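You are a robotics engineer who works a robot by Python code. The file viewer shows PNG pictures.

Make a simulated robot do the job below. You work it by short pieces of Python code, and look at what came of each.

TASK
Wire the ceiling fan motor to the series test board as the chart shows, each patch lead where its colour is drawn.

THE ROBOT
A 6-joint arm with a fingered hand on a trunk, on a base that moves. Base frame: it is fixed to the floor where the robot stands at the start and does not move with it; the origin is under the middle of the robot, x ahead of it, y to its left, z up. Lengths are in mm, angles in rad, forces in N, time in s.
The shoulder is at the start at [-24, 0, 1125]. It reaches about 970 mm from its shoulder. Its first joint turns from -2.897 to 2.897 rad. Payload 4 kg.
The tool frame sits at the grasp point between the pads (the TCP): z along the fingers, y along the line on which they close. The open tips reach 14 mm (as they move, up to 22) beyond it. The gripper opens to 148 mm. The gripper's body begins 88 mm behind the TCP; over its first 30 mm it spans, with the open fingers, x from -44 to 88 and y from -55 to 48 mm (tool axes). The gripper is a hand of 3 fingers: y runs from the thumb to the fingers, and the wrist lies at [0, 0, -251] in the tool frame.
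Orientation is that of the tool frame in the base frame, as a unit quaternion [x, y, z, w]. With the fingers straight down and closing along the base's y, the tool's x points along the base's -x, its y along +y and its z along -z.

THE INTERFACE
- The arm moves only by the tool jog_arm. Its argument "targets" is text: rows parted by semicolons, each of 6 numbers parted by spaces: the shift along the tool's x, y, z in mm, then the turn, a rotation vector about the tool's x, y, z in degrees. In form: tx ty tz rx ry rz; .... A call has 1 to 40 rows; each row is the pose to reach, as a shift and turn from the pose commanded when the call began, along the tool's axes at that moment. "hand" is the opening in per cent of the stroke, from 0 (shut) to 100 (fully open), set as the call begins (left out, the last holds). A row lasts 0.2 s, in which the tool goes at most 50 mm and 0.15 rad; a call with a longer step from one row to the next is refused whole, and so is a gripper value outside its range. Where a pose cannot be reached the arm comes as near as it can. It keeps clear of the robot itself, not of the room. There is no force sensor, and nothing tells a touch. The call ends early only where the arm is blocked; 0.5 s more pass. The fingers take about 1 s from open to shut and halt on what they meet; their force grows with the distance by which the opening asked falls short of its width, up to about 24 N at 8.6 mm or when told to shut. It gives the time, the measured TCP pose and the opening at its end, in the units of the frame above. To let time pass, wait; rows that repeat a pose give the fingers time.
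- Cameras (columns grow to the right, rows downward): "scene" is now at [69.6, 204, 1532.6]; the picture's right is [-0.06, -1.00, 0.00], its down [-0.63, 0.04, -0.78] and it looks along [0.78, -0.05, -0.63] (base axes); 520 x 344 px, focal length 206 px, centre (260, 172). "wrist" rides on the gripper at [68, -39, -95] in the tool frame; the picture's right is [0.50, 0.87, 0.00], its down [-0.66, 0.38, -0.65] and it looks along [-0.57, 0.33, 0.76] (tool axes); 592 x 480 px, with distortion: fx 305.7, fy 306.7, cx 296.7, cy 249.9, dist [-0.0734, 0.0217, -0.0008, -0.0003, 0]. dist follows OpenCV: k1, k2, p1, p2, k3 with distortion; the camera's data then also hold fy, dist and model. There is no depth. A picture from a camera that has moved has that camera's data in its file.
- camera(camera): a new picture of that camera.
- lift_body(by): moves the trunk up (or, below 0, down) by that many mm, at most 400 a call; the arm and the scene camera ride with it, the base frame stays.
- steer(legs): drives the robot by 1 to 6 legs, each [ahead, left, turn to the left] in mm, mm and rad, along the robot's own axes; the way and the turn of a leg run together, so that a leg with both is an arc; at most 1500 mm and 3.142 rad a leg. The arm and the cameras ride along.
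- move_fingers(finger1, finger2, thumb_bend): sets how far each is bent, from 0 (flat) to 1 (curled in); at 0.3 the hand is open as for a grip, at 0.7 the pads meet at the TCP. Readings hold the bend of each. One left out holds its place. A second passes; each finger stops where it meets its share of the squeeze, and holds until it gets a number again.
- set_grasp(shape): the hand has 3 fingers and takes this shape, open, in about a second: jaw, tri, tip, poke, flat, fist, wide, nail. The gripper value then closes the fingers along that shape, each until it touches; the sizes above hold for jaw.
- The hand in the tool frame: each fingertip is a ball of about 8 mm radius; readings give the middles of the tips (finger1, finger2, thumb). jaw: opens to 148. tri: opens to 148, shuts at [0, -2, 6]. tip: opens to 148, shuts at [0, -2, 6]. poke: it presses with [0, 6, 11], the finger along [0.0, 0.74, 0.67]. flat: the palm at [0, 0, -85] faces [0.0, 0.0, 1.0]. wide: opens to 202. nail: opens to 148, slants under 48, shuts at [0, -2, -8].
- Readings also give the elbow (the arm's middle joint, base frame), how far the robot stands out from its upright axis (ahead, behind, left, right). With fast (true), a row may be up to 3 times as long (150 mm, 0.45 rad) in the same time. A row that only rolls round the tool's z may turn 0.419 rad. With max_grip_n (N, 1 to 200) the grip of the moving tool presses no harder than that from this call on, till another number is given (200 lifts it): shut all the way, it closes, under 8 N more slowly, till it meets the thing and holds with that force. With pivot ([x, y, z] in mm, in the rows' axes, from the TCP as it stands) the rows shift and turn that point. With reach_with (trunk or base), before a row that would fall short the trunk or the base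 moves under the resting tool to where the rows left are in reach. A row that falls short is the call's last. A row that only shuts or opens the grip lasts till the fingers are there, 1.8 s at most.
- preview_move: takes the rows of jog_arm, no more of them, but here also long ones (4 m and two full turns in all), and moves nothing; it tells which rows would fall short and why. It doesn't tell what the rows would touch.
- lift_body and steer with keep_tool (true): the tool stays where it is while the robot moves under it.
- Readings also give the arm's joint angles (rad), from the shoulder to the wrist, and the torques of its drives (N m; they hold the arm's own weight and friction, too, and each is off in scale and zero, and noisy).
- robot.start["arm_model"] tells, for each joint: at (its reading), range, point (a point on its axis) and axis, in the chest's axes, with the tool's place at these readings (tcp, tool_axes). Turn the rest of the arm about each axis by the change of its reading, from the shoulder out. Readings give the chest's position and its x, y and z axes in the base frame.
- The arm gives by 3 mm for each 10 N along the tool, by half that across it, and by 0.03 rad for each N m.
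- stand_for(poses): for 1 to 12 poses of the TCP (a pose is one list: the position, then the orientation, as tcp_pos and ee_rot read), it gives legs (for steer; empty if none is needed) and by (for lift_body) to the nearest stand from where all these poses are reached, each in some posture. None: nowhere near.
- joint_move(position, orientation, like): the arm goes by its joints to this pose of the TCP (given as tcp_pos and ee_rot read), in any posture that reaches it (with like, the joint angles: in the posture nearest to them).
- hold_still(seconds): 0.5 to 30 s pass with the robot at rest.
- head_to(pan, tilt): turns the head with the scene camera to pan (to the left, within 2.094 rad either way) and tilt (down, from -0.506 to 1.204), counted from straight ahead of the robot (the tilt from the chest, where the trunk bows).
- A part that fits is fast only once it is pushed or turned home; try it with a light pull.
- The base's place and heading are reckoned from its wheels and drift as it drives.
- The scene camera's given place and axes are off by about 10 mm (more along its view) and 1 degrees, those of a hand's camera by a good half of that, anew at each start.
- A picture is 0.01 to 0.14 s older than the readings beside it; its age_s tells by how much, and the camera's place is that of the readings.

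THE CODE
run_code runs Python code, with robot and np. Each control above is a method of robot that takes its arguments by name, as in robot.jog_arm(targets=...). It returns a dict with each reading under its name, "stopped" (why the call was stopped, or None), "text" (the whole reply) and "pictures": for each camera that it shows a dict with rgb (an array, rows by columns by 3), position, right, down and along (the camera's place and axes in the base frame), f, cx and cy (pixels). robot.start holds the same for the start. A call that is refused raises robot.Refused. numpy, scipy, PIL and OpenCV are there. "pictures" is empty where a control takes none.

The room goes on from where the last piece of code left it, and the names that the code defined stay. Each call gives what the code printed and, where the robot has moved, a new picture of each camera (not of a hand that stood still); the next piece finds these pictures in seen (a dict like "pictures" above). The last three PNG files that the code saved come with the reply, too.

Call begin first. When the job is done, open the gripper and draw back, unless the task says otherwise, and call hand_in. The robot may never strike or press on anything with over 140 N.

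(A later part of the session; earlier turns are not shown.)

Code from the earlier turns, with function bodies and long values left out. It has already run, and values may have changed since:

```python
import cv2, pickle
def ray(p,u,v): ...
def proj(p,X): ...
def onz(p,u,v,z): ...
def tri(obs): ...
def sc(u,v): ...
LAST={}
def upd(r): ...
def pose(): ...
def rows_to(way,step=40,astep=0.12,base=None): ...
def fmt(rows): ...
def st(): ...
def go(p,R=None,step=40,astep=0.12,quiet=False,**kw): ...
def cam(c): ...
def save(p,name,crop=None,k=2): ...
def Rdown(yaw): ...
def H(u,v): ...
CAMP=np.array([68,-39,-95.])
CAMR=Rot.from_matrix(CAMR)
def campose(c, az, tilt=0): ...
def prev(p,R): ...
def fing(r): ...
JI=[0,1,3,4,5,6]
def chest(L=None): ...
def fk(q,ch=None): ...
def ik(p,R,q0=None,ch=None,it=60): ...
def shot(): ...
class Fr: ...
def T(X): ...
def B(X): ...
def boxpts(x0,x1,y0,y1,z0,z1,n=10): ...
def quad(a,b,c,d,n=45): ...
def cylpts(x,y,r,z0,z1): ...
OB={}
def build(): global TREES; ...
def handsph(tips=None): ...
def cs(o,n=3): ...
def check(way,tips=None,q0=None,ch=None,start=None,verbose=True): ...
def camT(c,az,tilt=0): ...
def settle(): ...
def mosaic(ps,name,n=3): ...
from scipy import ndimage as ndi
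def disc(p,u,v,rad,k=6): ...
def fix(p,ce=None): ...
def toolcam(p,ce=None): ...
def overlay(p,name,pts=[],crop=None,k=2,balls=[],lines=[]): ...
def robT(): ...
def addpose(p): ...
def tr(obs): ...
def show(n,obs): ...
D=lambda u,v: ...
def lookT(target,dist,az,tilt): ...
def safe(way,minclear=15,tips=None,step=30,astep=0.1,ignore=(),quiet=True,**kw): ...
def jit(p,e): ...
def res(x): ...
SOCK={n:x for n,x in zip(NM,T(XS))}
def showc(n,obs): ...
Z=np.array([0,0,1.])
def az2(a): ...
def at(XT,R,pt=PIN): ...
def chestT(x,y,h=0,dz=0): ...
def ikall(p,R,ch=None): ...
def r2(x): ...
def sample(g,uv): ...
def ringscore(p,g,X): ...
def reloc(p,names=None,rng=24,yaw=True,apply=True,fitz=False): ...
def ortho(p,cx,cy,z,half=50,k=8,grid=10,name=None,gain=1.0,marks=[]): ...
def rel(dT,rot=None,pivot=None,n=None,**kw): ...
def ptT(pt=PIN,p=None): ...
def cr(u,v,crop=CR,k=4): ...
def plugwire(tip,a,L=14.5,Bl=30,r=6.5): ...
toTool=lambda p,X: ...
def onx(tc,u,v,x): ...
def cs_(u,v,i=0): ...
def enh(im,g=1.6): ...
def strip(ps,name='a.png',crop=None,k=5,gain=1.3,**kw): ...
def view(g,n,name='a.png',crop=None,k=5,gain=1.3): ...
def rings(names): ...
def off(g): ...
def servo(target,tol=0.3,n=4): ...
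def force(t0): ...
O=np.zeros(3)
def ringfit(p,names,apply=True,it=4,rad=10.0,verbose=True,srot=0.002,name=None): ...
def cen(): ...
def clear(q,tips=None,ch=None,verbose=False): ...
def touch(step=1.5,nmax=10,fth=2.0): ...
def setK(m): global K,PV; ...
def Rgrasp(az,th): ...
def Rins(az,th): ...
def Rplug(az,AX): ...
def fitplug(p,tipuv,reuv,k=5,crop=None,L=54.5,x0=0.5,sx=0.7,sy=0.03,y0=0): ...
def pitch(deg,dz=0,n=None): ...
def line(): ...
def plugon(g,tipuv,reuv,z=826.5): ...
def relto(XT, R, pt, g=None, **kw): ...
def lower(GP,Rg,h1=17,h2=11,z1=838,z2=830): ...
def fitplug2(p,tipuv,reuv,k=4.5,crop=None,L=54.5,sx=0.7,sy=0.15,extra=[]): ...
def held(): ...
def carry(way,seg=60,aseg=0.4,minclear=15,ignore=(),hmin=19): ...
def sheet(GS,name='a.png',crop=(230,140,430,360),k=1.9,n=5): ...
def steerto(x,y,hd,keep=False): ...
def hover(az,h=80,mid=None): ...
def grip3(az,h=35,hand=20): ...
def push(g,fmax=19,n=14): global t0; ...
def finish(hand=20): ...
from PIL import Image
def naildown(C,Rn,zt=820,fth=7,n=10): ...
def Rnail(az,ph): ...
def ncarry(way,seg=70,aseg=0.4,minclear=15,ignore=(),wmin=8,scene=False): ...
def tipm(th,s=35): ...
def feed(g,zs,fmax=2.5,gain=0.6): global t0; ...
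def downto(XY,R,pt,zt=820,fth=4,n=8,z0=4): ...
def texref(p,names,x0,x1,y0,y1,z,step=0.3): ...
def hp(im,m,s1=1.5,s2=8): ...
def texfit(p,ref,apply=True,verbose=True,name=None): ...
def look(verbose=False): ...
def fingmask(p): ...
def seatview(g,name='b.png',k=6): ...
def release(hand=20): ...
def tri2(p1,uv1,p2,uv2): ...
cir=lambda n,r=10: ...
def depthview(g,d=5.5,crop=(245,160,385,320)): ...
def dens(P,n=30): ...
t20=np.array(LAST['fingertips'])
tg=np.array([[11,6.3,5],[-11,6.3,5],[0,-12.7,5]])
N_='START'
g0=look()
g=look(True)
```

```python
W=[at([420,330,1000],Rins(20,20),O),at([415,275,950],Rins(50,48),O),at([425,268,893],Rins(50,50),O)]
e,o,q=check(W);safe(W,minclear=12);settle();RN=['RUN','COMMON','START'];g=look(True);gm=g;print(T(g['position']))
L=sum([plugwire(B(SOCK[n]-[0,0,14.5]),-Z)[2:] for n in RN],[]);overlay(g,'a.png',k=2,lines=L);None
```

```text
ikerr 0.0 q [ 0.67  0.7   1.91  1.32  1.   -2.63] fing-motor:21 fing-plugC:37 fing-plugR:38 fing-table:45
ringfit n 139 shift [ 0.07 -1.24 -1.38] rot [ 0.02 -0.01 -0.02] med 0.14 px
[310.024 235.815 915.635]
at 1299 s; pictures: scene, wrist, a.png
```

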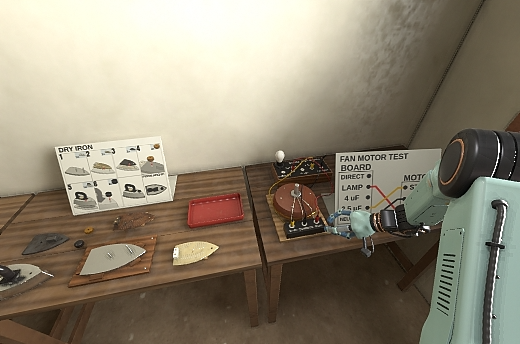

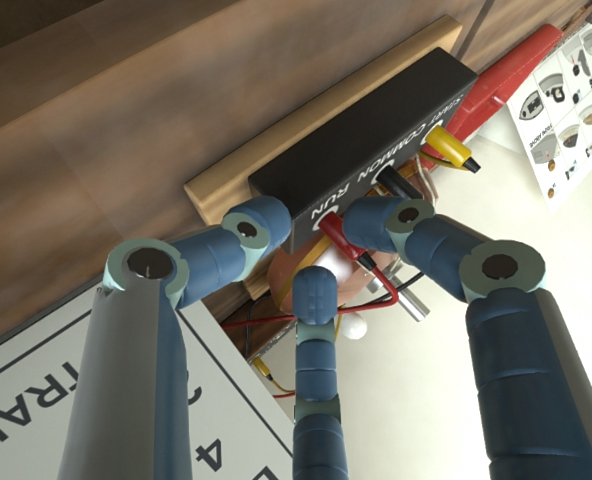

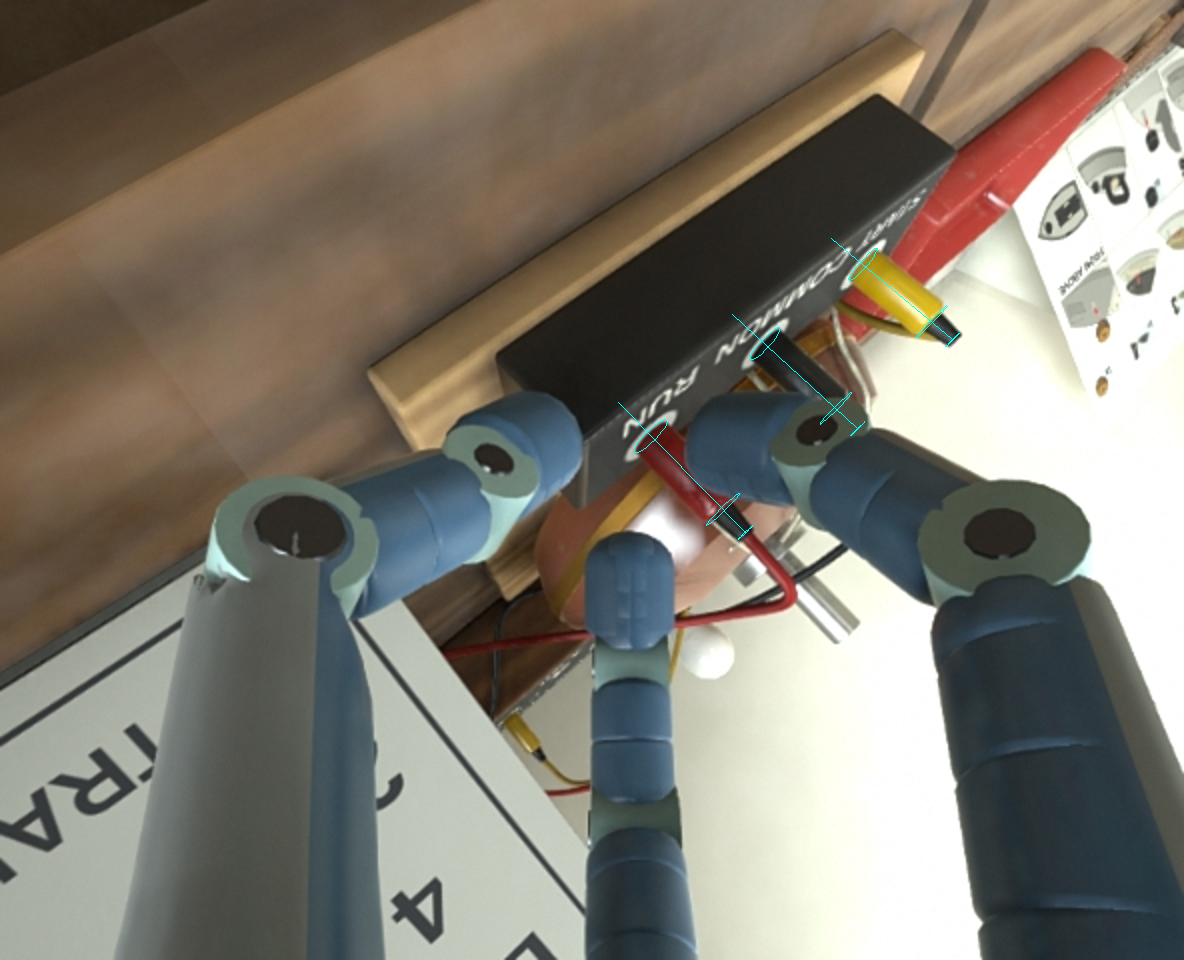

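```python
W=[at([440,300,945],Rins(45,52),O)]
safe(W,minclear=10);settle();g=look(True);gm2=g;print(T(g['position']))
def upright(p,c,az,w=190,h=80,k=7):
    # picture resampled onto the vertical plane through c that faces the camera
    u=az2(az);a,b=np.meshgrid(np.arange(-w/2,w/2,1/k),np.arange(h-20,-20,-1/k));P=c+a[...,None]*u+b[...,None]*Z
    uv=proj(p,B(P.reshape(-1,3))).reshape(*a.shape,2).astype(np.float32);return cv2.remap(p['rgb'],uv[...,0],uv[...,1],cv2.INTER_CUBIC)
import cv2
ims=[]
for p in (gm,gm2):
    ringfit(p,RN,verbose=False);im=enh(upright(p,SOCK['COMMON'],-90),1.5).copy()
    for z in (0,30,39): im[int((60-z)*7),::4]=(0,255,255)
    ims.append(im)
Image.fromarray(np.vstack(ims)).save('a.png')
```

```text
ringfit n 140 shift [ 0.92 -0.94  0.13] rot [-0.02 -0.03 -0.02] med 0.13 px
[322.866 275.442 963.527]
at 1301 s; pictures: scene, wrist, a.png
```

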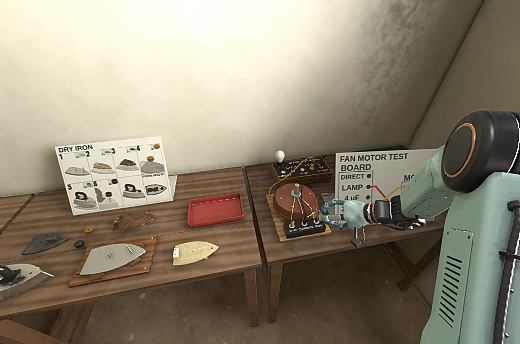

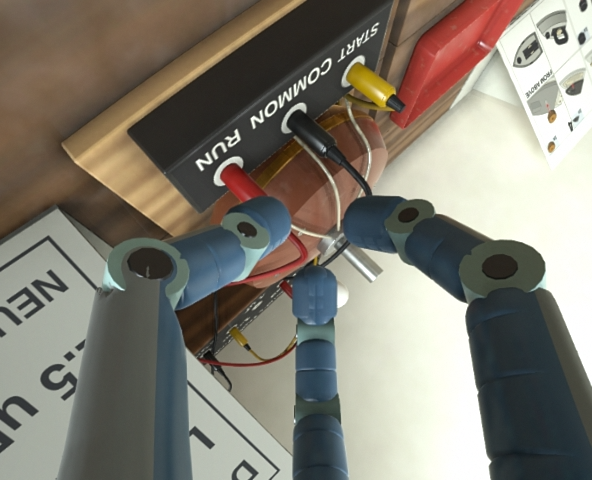

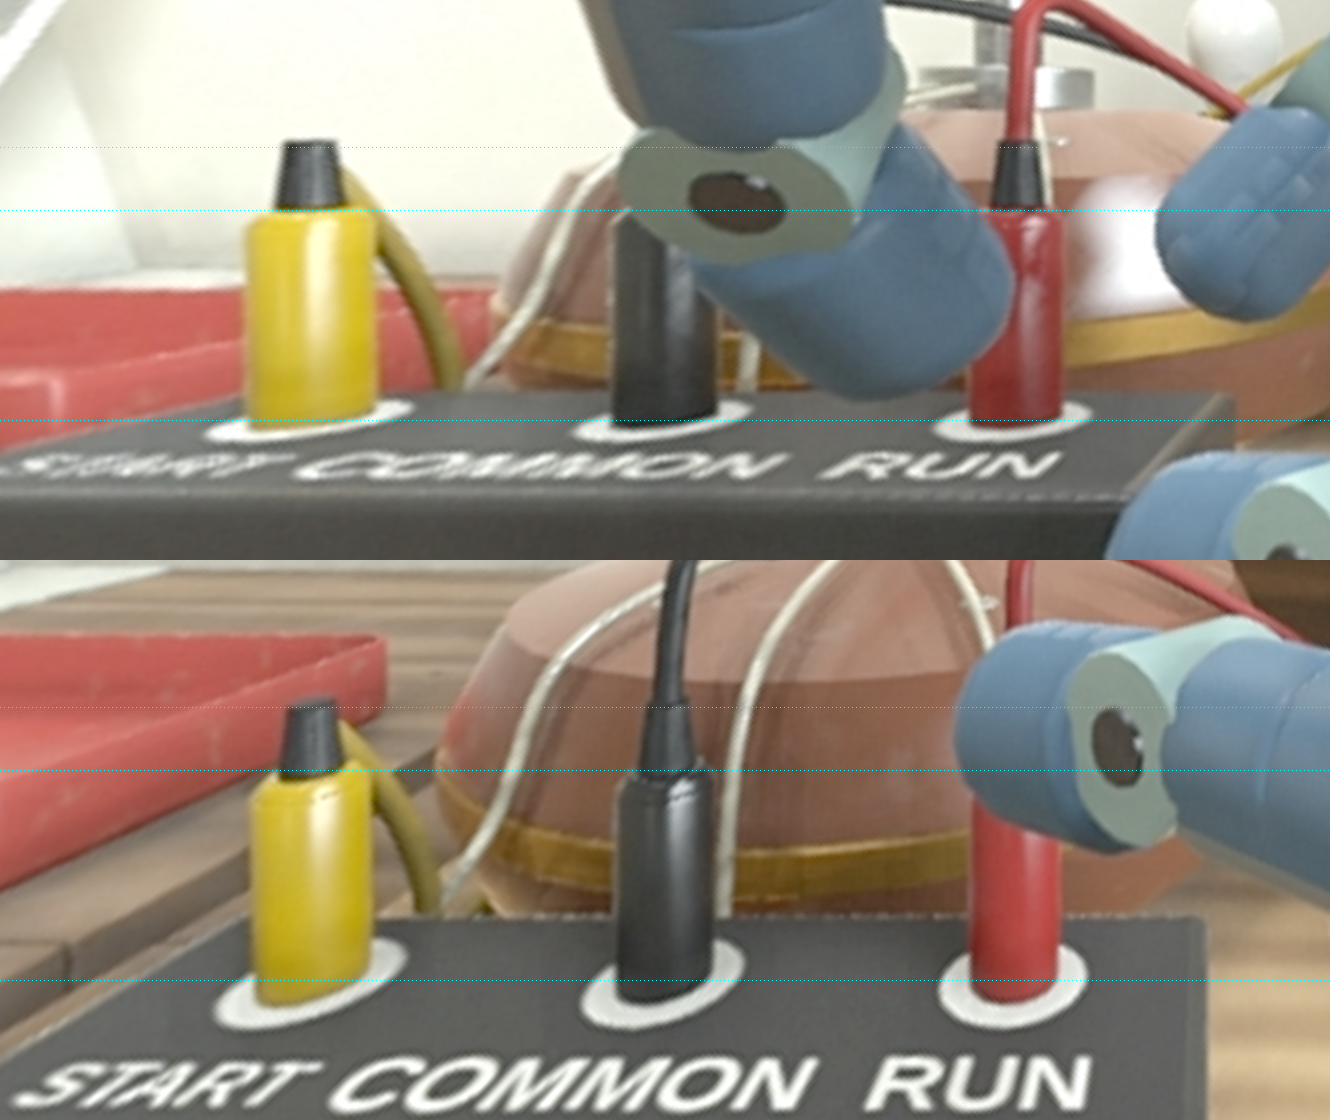

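```python
OB['cords']=np.array([[x,y,z] for x in range(700,830,10) for y in range(130,380,10) for z in (1000,)],float);build()
W=[at([440,320,1050],Rins(25,45),O),at([560,300,1060],Rins(0,45),O),at([690,260,1035],Rins(-15,42),O)]
e,o,q=check(W);safe(W,minclear=15);settle();g=fix(shot());RB=['LAMP','2.5uF','NEUTRAL','4uF','DIRECT'];print(list(SOCK));ringfit(g,RB);ringfit(g,RB);gbd=g;print(T(g['position']))
L=sum([plugwire(B(SOCK[n]-[0,0,14.5]),-Z)[2:] for n in RB[:3]],[]);overlay(g,'a.png',k=2,lines=L);None
```

```text
ikerr 0.0 q [ 0.19  0.65  1.32 -0.08  0.31  0.14] fing-cords:18 fing-plugR:35 fing-chart:36 fing-plugC:37
['DIRECT', 'LAMP', '4uF', '2.5uF', 'NEUTRAL', 'START', 'COMMON', 'RUN']
ringfit n 151 shift [0.82 2.   1.  ] rot [ 0.05 -0.02 -0.01] med 0.17 px
ringfit n 151 shift [-0.02  0.04  0.04] rot [ 0.03 -0.01 -0.02] med 0.18 px
[ 615.454  344.631 1073.178]
at 1305 s; pictures: scene, wrist, a.png
```

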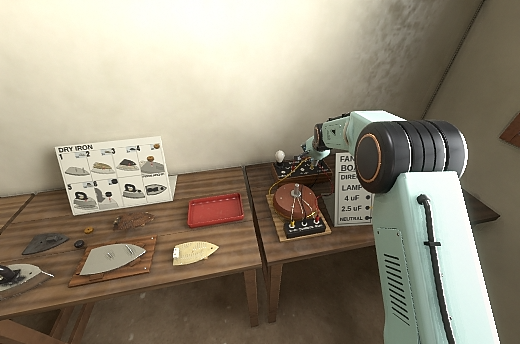

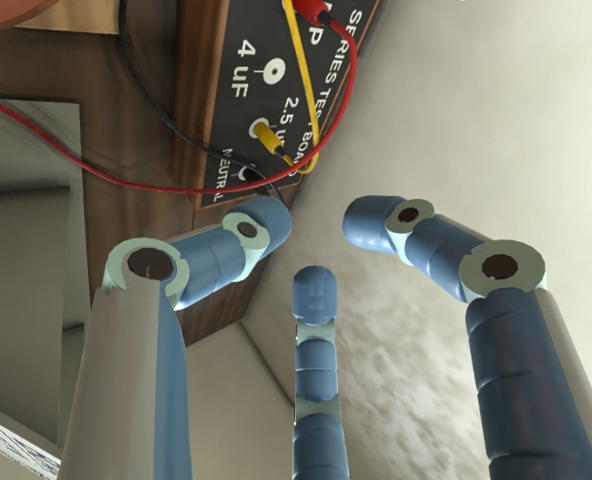

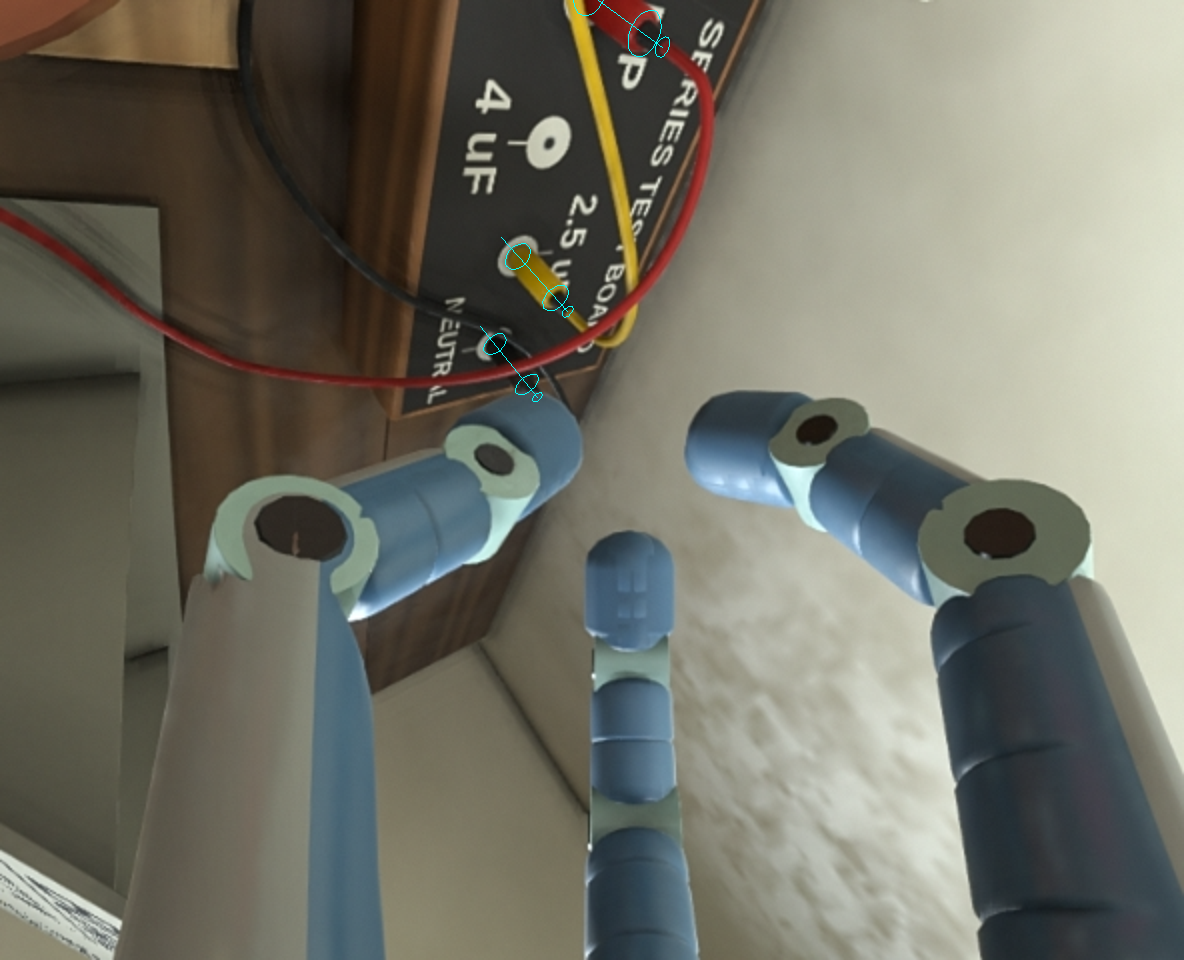

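```python
tips=np.array(LAST['fingertips']);fm=ndi.binary_dilation(fingmask(g),iterations=4);q0=np.array(LAST['joint angles']);res=[]
PT=np.array([SOCK[n]+[0,0,z] for n in RB[:3] for z in (0,20,40)]);PTB=B(PT)
OB['cords']=np.array([[x,y,z] for x in range(730,830,10) for y in range(130,380,10) for z in (940,990)]+[[x,y,z] for x in range(660,730,10) for y in range(130,450,10) for z in (900,950)],float);build()
for az in range(-30,41,10):
  for th in (10,20,30,40,50):
    R=Rins(az,th);Rc=(R*CAMR).as_matrix()
    for x in (630,660,690):
      for y in (240,280,320,360):
        for z in (975,1000,1025):
            p=B([x,y,z]);c=dict(g);c['position']=p+R.apply(CAMP);c['right'],c['down'],c['along']=Rc.T;uv=proj(c,PTB)
            if (uv<15).any() or (uv[:,0]>577).any() or (uv[:,1]>465).any() or fm[uv[:,1].astype(int),uv[:,0].astype(int)].any(): continue
            D=PTB-c['position'];d=np.linalg.norm(D,axis=1);res.append(((np.hypot(D[:,0],D[:,1])/d/d).min()*305,az,th,x,y,z))
res.sort(reverse=True);ok=[]
for r in res[:150]:
    q,e=ik(B(r[3:]),Rins(r[1],r[2]),q0,it=40);c=clear(q,tips)
    if e<1 and c[0][0]>20 and q[5]>0.25: ok.append(r);print(np.round(r,2),q[JI].round(2),cs(c,3))
    if len(ok)>5: break
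```

```text
[   0.79   30.     50.    690.    320.   1025.  ] [ 0.32  0.74  1.26  1.17  0.71 -1.65] hand-chart:33 fing-cords:36 fing-chart:65
[   0.78   40.     50.    660.    320.   1025.  ] [ 0.37  0.74  1.27  1.14  0.88 -1.77] hand-chart:25 fing-cords:48 fing-chart:53
[   0.76   40.     40.    690.    320.   1025.  ] [ 0.31  0.84  0.96  0.79  0.95 -1.39] fing-cords:33 hand-chart:37 fing-chart:57
[   0.76   30.     50.    690.    360.   1025.  ] [ 0.26  0.71  1.32  1.2   0.65 -1.66] fing-cords:36 fing-motor:51 hand-motor:68
[   0.74   40.     40.    690.    360.   1025.  ] [ 0.25  0.8   1.04  0.79  0.88 -1.37] fing-cords:33 fing-motor:63 hand-chart:73
[   0.73   30.     50.    660.    360.   1025.  ] [ 0.27  0.63  1.46  1.29  0.63 -1.77] fing-motor:33 fing-cords:48 hand-chart:77
at 1305 s; pictures: none, as the robot has not moved
```

```python
W=[at([685,300,1065],Rins(-10,40),O),at([685,340,1065],Rins(30,42),O),at([690,335,1025],Rins(32,48),O)]
e,o,q=check(W);safe(W,minclear=15);settle();g=fix(shot());ringfit(g,RB);ringfit(g,RB);gbd2=g;print(T(g['position']))
im=enh(upright(g,SOCK['4uF']+[0,-25,0],-90,w=220,h=100,k=6),1.6).copy()
for z in (0,30,39): im[int((80-z)*6),::4]=(0,255,255)
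Image.fromarray(im).save('a.png')
L=sum([plugwire(B(SOCK[n]-[0,0,14.5]),-Z)[2:] for n in RB[:3]],[]);overlay(g,'b.png',crop=(100,0,400,220),k=4,lines=L);None
```

```text
ikerr 0.0 q [ 0.3   0.74  1.23  1.08  0.73 -1.58] fing-cords:35 hand-chart:47 fing-motor:64 fing-plugL:71
ringfit n 229 shift [-2.32  0.05 -1.04] rot [ 0.02  0.01 -0.01] med 0.13 px
ringfit n 229 shift [-0.04  0.01  0.03] rot [ 0.04 -0.02  0.  ] med 0.13 px
[ 572.533  338.171 1053.425]
at 1310 s; pictures: scene, wrist, a.png, b.png
```

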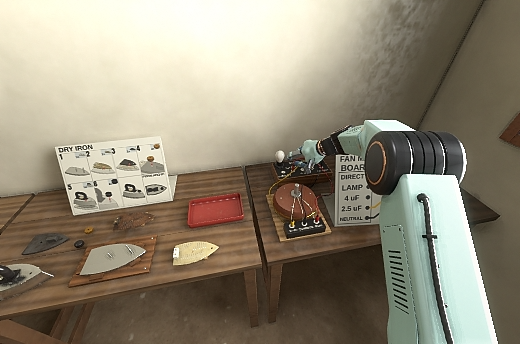

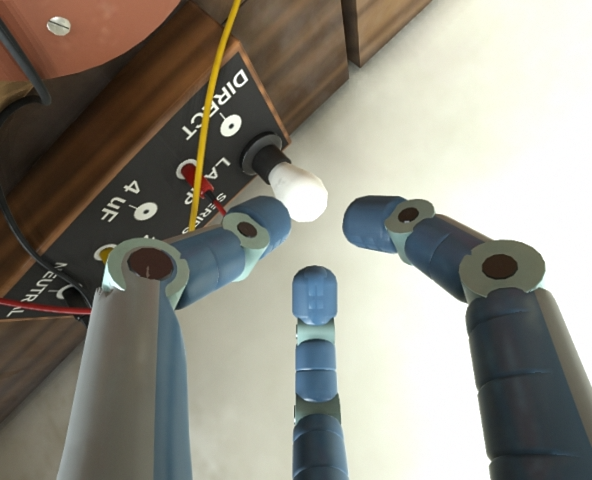

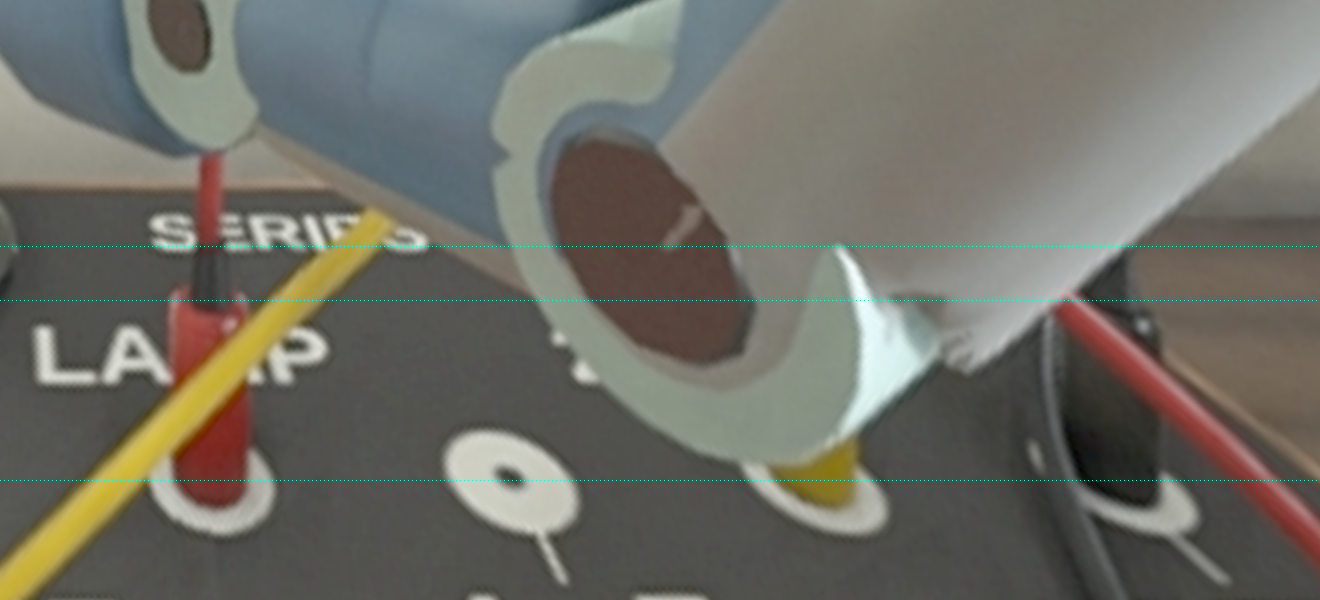

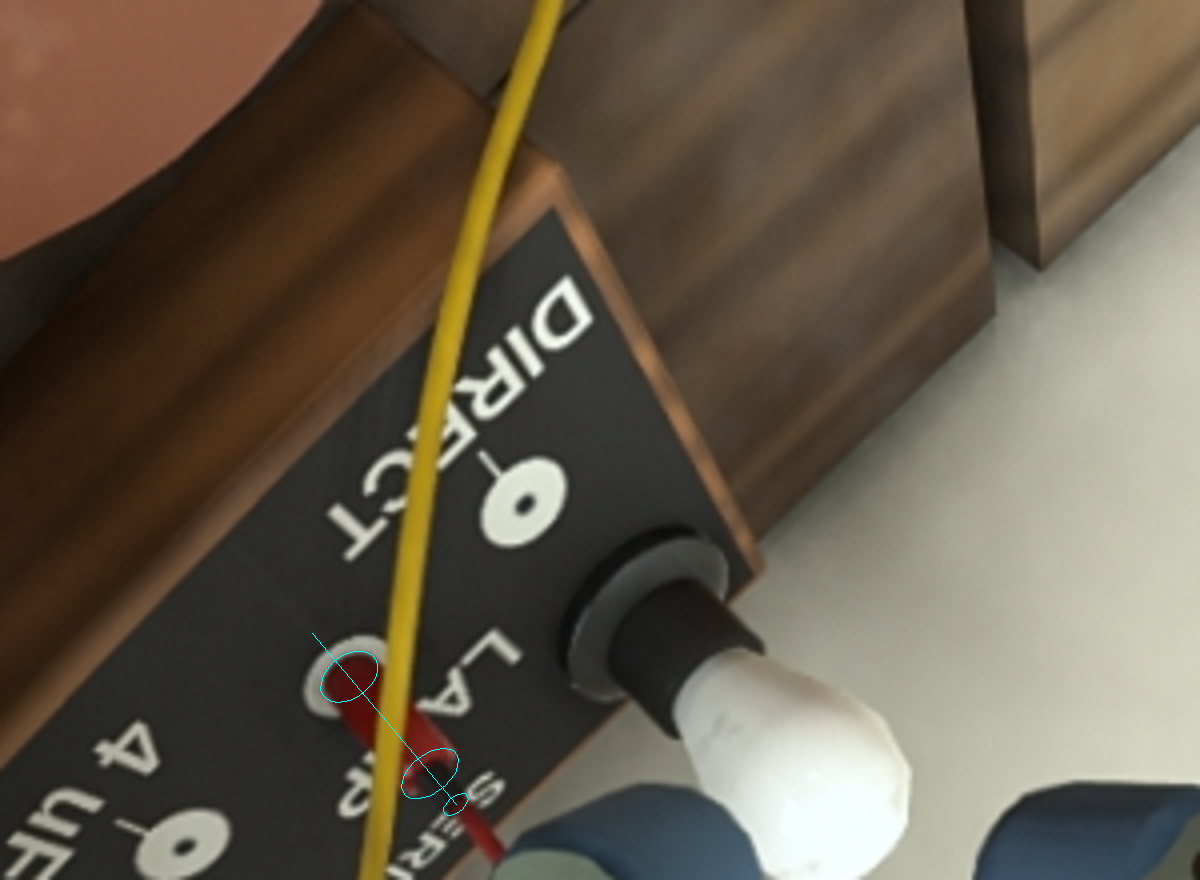

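```python
W=[at([690,310,1035],Rins(8,42),O)]
e,o,q=check(W);safe(W,minclear=15);settle();g=fix(shot());ringfit(g,RB);ringfit(g,RB);gbd3=g;print(T(g['position']))
ims=[]
for p in (gbd,gbd3):
    ringfit(p,RB,verbose=False);ringfit(p,RB,verbose=False);im=enh(upright(p,SOCK['4uF']+[0,-25,0],-90,w=220,h=80,k=6),1.8).copy()
    for z in (0,30,39): im[int((60-z)*6),::4]=(0,255,255)
    ims.append(im)
Image.fromarray(np.vstack(ims)).save('a.png')
```

```text
ikerr 0.0 q [ 0.22  0.64  1.34  0.69  0.42 -0.9 ] fing-cords:39 hand-chart:52 fing-motor:67 fing-plugL:70
ringfit n 208 shift [ 0.46 -1.12 -0.02] rot [ 0.06 -0.02 -0.04] med 0.12 px
ringfit n 208 shift [-0.   -0.01 -0.  ] rot [ 0.07 -0.01 -0.03] med 0.12 px
[ 585.889  361.781 1069.91 ]
at 1312 s; pictures: scene, wrist, a.png
```

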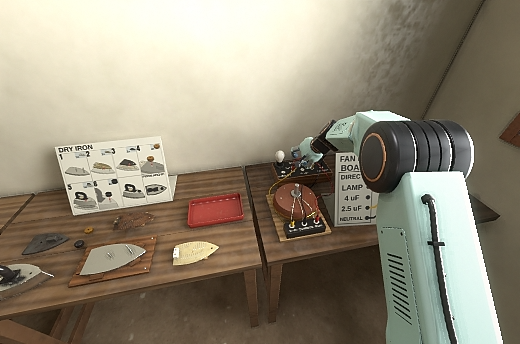

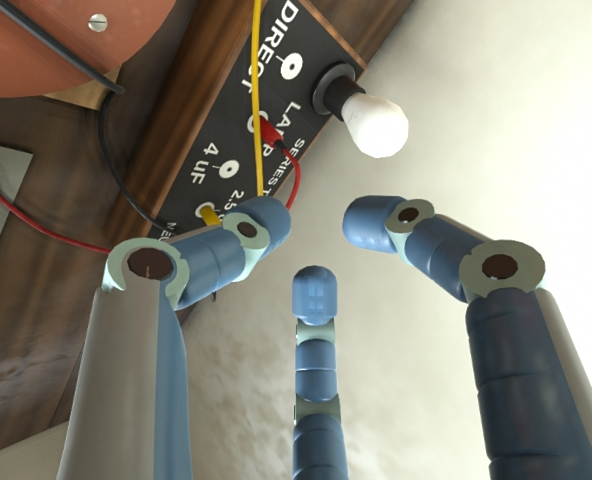

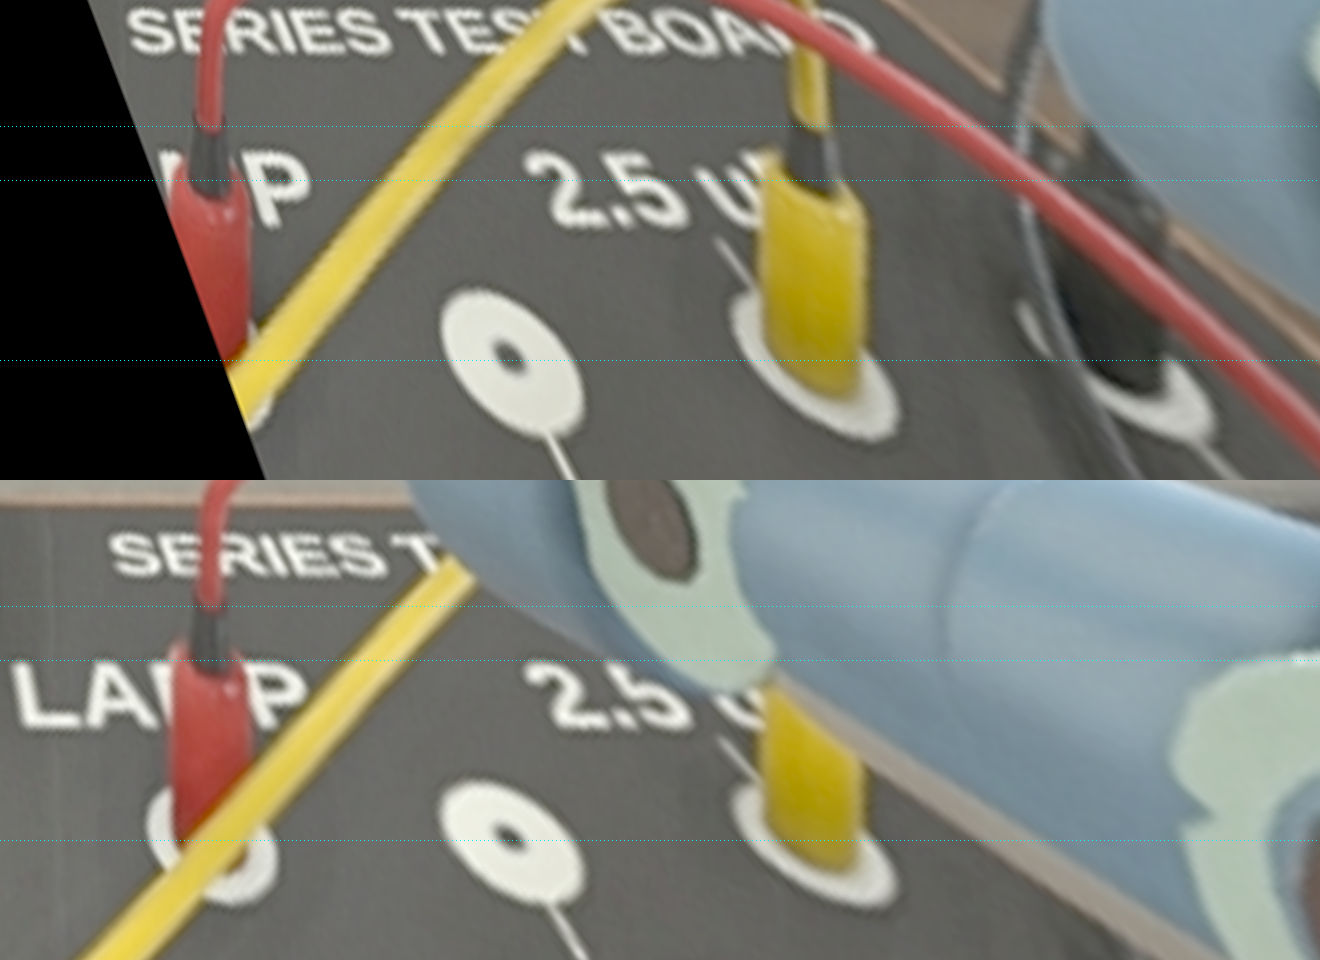

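```python
q0=np.array(LAST['joint angles']);res=[]
PT=np.array([SOCK[n]+[0,0,z] for n in ('NEUTRAL',) for z in (0,45)]+[SOCK['2.5uF']]);PTB=B(PT)
for az in range(-60,41,10):
  for th in (0,10,20,30,40,50):
    R=Rins(az,th);Rc=(R*CAMR).as_matrix()
    for x in (690,720,750,780):
      for y in (100,130,160,190,220,250):
        for z in (1000,1020,1040):
            p=B([x,y,z]);c=dict(g);c['position']=p+R.apply(CAMP);c['right'],c['down'],c['along']=Rc.T;uv=proj(c,PTB)
            if (uv<15).any() or (uv[:,0]>577).any() or (uv[:,1]>185).any(): continue
            D=(PTB-c['position'])[:1];d=np.linalg.norm(D,axis=1);res.append(((np.hypot(D[:,0],D[:,1])/d/d).min()*305,az,th,x,y,z))
res.sort(reverse=True);ok=[];print(len(res))
for r in res[:500]:
    q,e=ik(B(r[3:]),Rins(r[1],r[2]),q0,it=30)
    if e>1: continue
    c=clear(q,tips)
    if c[0][0]>20 and q[5]>0.25: ok.append(r);print(np.round(r,2),q[JI].round(2),cs(c,3))
    if len(ok)>5: break
```

```text
1463
[   0.87  -40.     50.    690.    220.   1020.  ] [ 0.12  0.72  1.31 -1.15  0.46  1.51] fing-chart:23 fing-cords:32 hand-chart:40
[   0.85  -50.     50.    690.    250.   1020.  ] [ 0.03  0.77  1.2  -1.09  0.69  1.61] fing-cords:31 fing-chart:48 hand-cords:61
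[   0.84  -40.     50.    690.    250.   1020.  ] [ 0.07  0.71  1.33 -1.17  0.5   1.57] fing-cords:32 fing-chart:44 hand-chart:70
[   0.82  -50.     40.    690.    220.   1020.  ] [ 0.11  0.81  1.03 -0.68  0.75  1.17] fing-chart:28 fing-cords:29 hand-chart:48
[   0.81  -40.     40.    690.    220.   1020.  ] [ 0.15  0.75  1.14 -0.62  0.58  0.98] fing-chart:26 fing-cords:30 hand-chart:37
[   0.81  -30.     40.    690.    220.   1020.  ] [ 0.19  0.72  1.21 -0.45  0.45  0.69] fing-chart:24 hand-chart:26 fing-cords:30
at 1312 s; pictures: none, as the robot has not moved
```

```python
W=[at([660,330,1100],Rins(0,25),O),at([480,400,1150],Rins(0,10),O),at([330,430,1150],Rins(0,5),O)]
e,o,q=check(W);safe(W,minclear=15)
upd(robot.jog_arm(targets=';'.join(['0 0 0 0 0 0']*6),hand=100));upd(robot.hold_still(seconds=3));line()
s=cam('scene');overlay(s,'a.png',crop=(255,135,455,255),k=7)
g=fix(shot());overlay(g,'b.png',k=2)
Image.fromarray(robot.start['pictures']['scene']['rgb']).resize((1300,860),Image.LANCZOS).save('c.png')
```

```text
ikerr 0.0 q [-0.04 -0.12  1.96 -0.01  1.09  0.04] fing-cords:67 fing-motor:82 hand-chart:91 fing-plugL:94
[ 335.1  429.5 1136.5] w 147.2 [[70.6, 41.8, 6.7], [-70.0, 41.4, 5.8], [0.3, -82.3, 6.5]] [0.29, 0.3, 0.3] [-0.13, -9.43, 0.21, -7.33, 0.02, -0.14, 0.09]
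at 1322 s; pictures: scene, wrist, a.png, b.png, c.png
```

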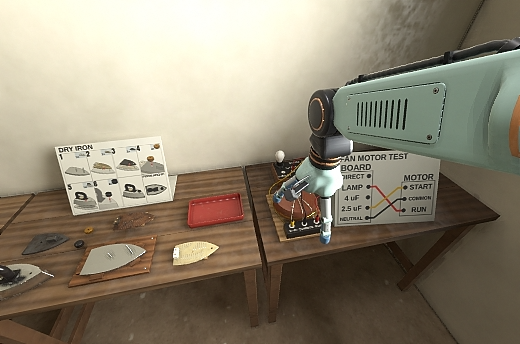

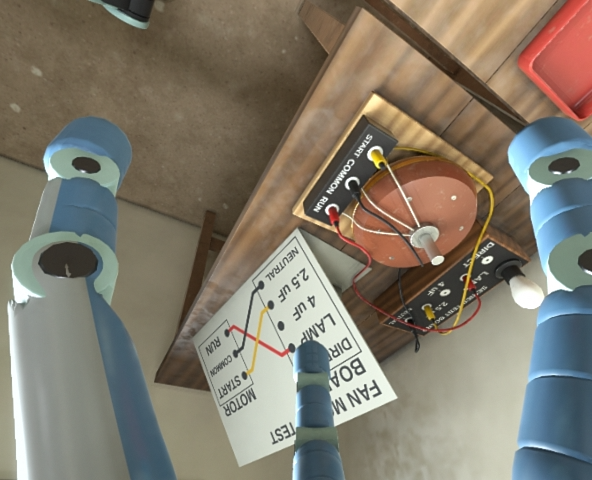

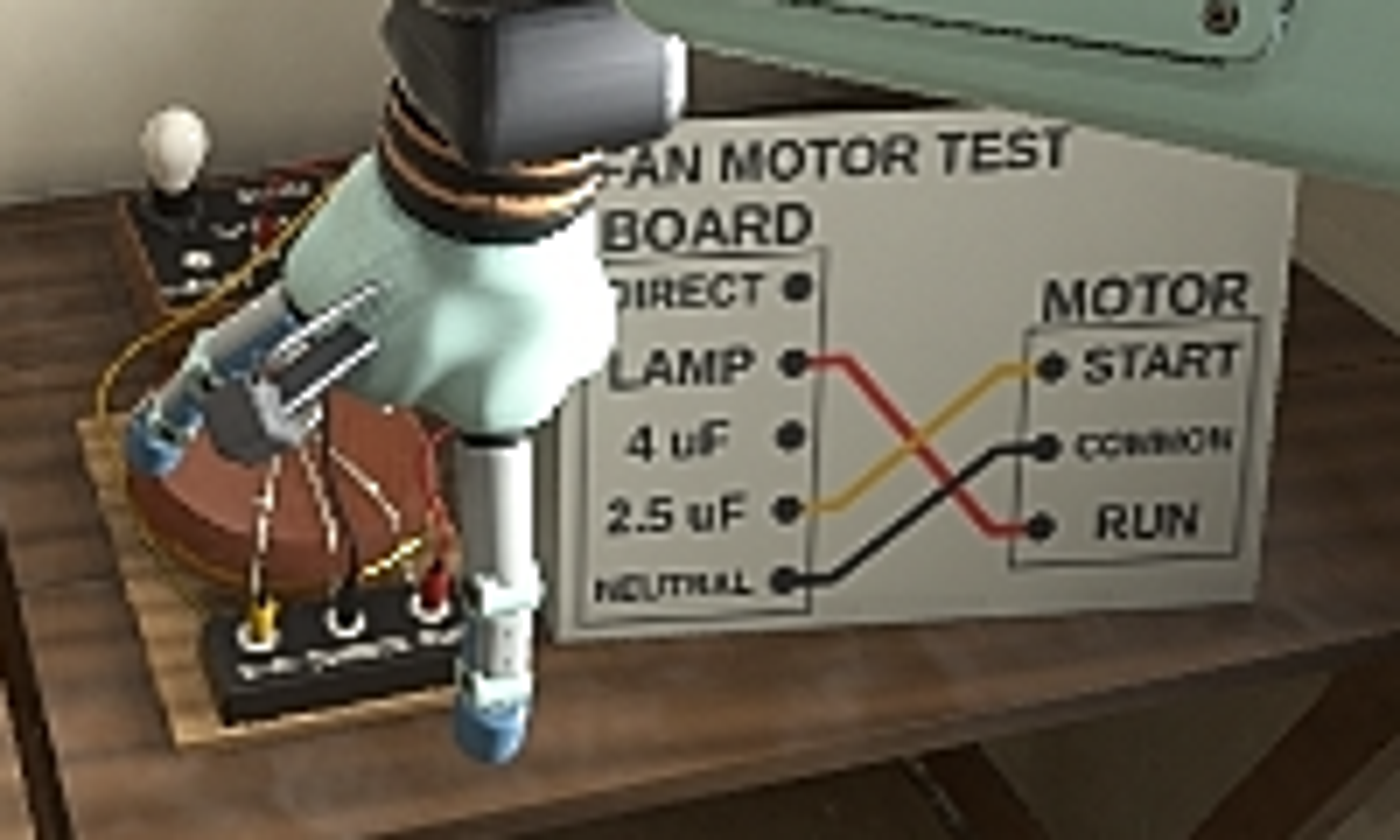

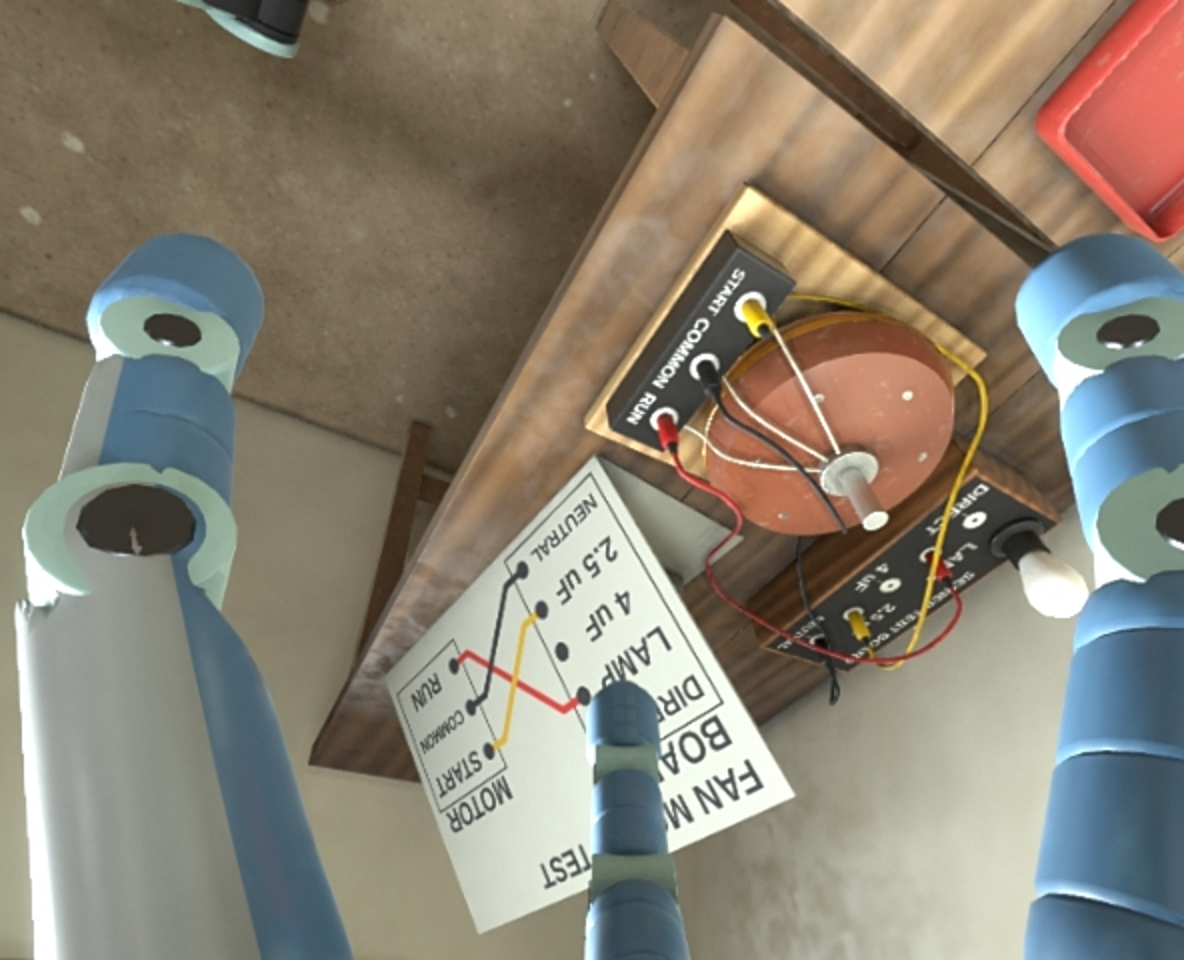

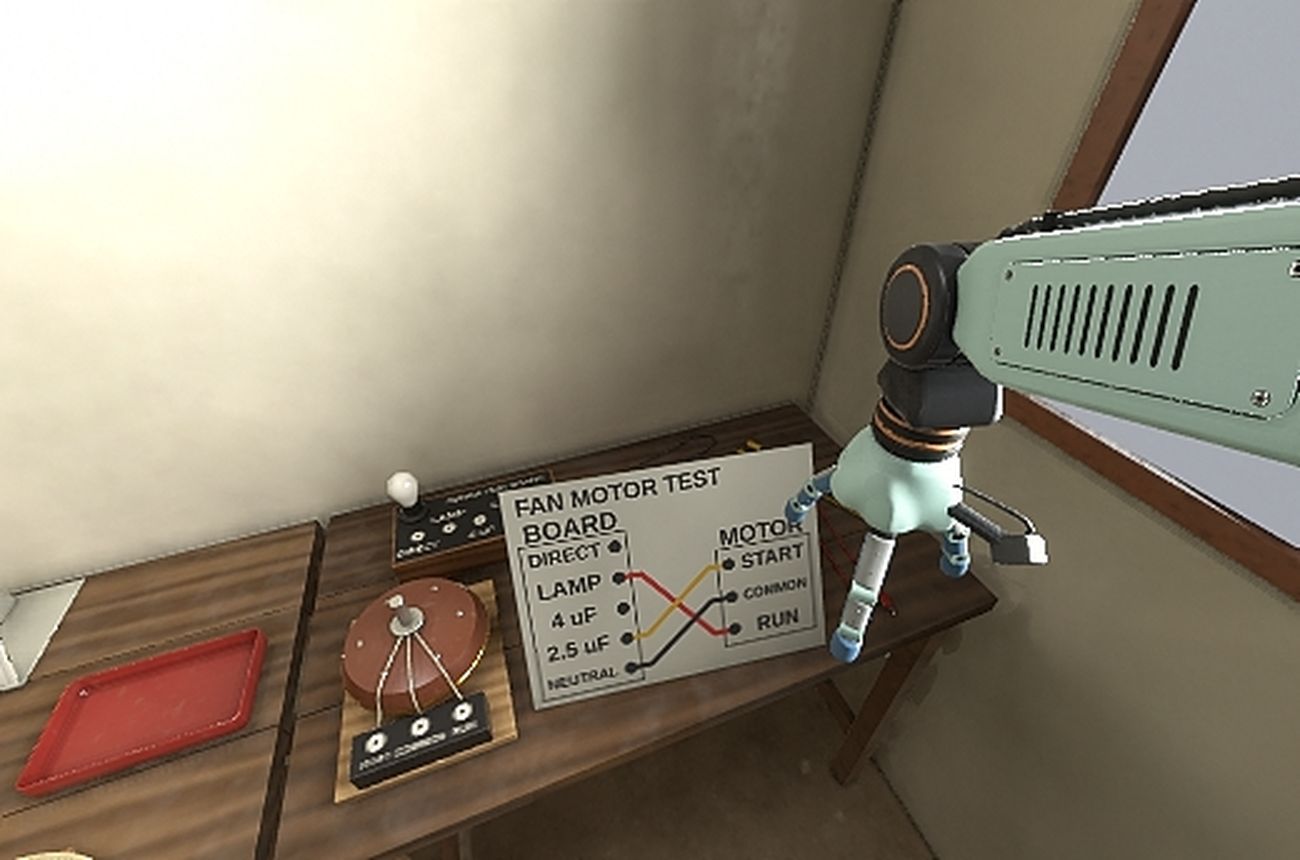

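Request:
hand_in()

```text
Handed in.
```

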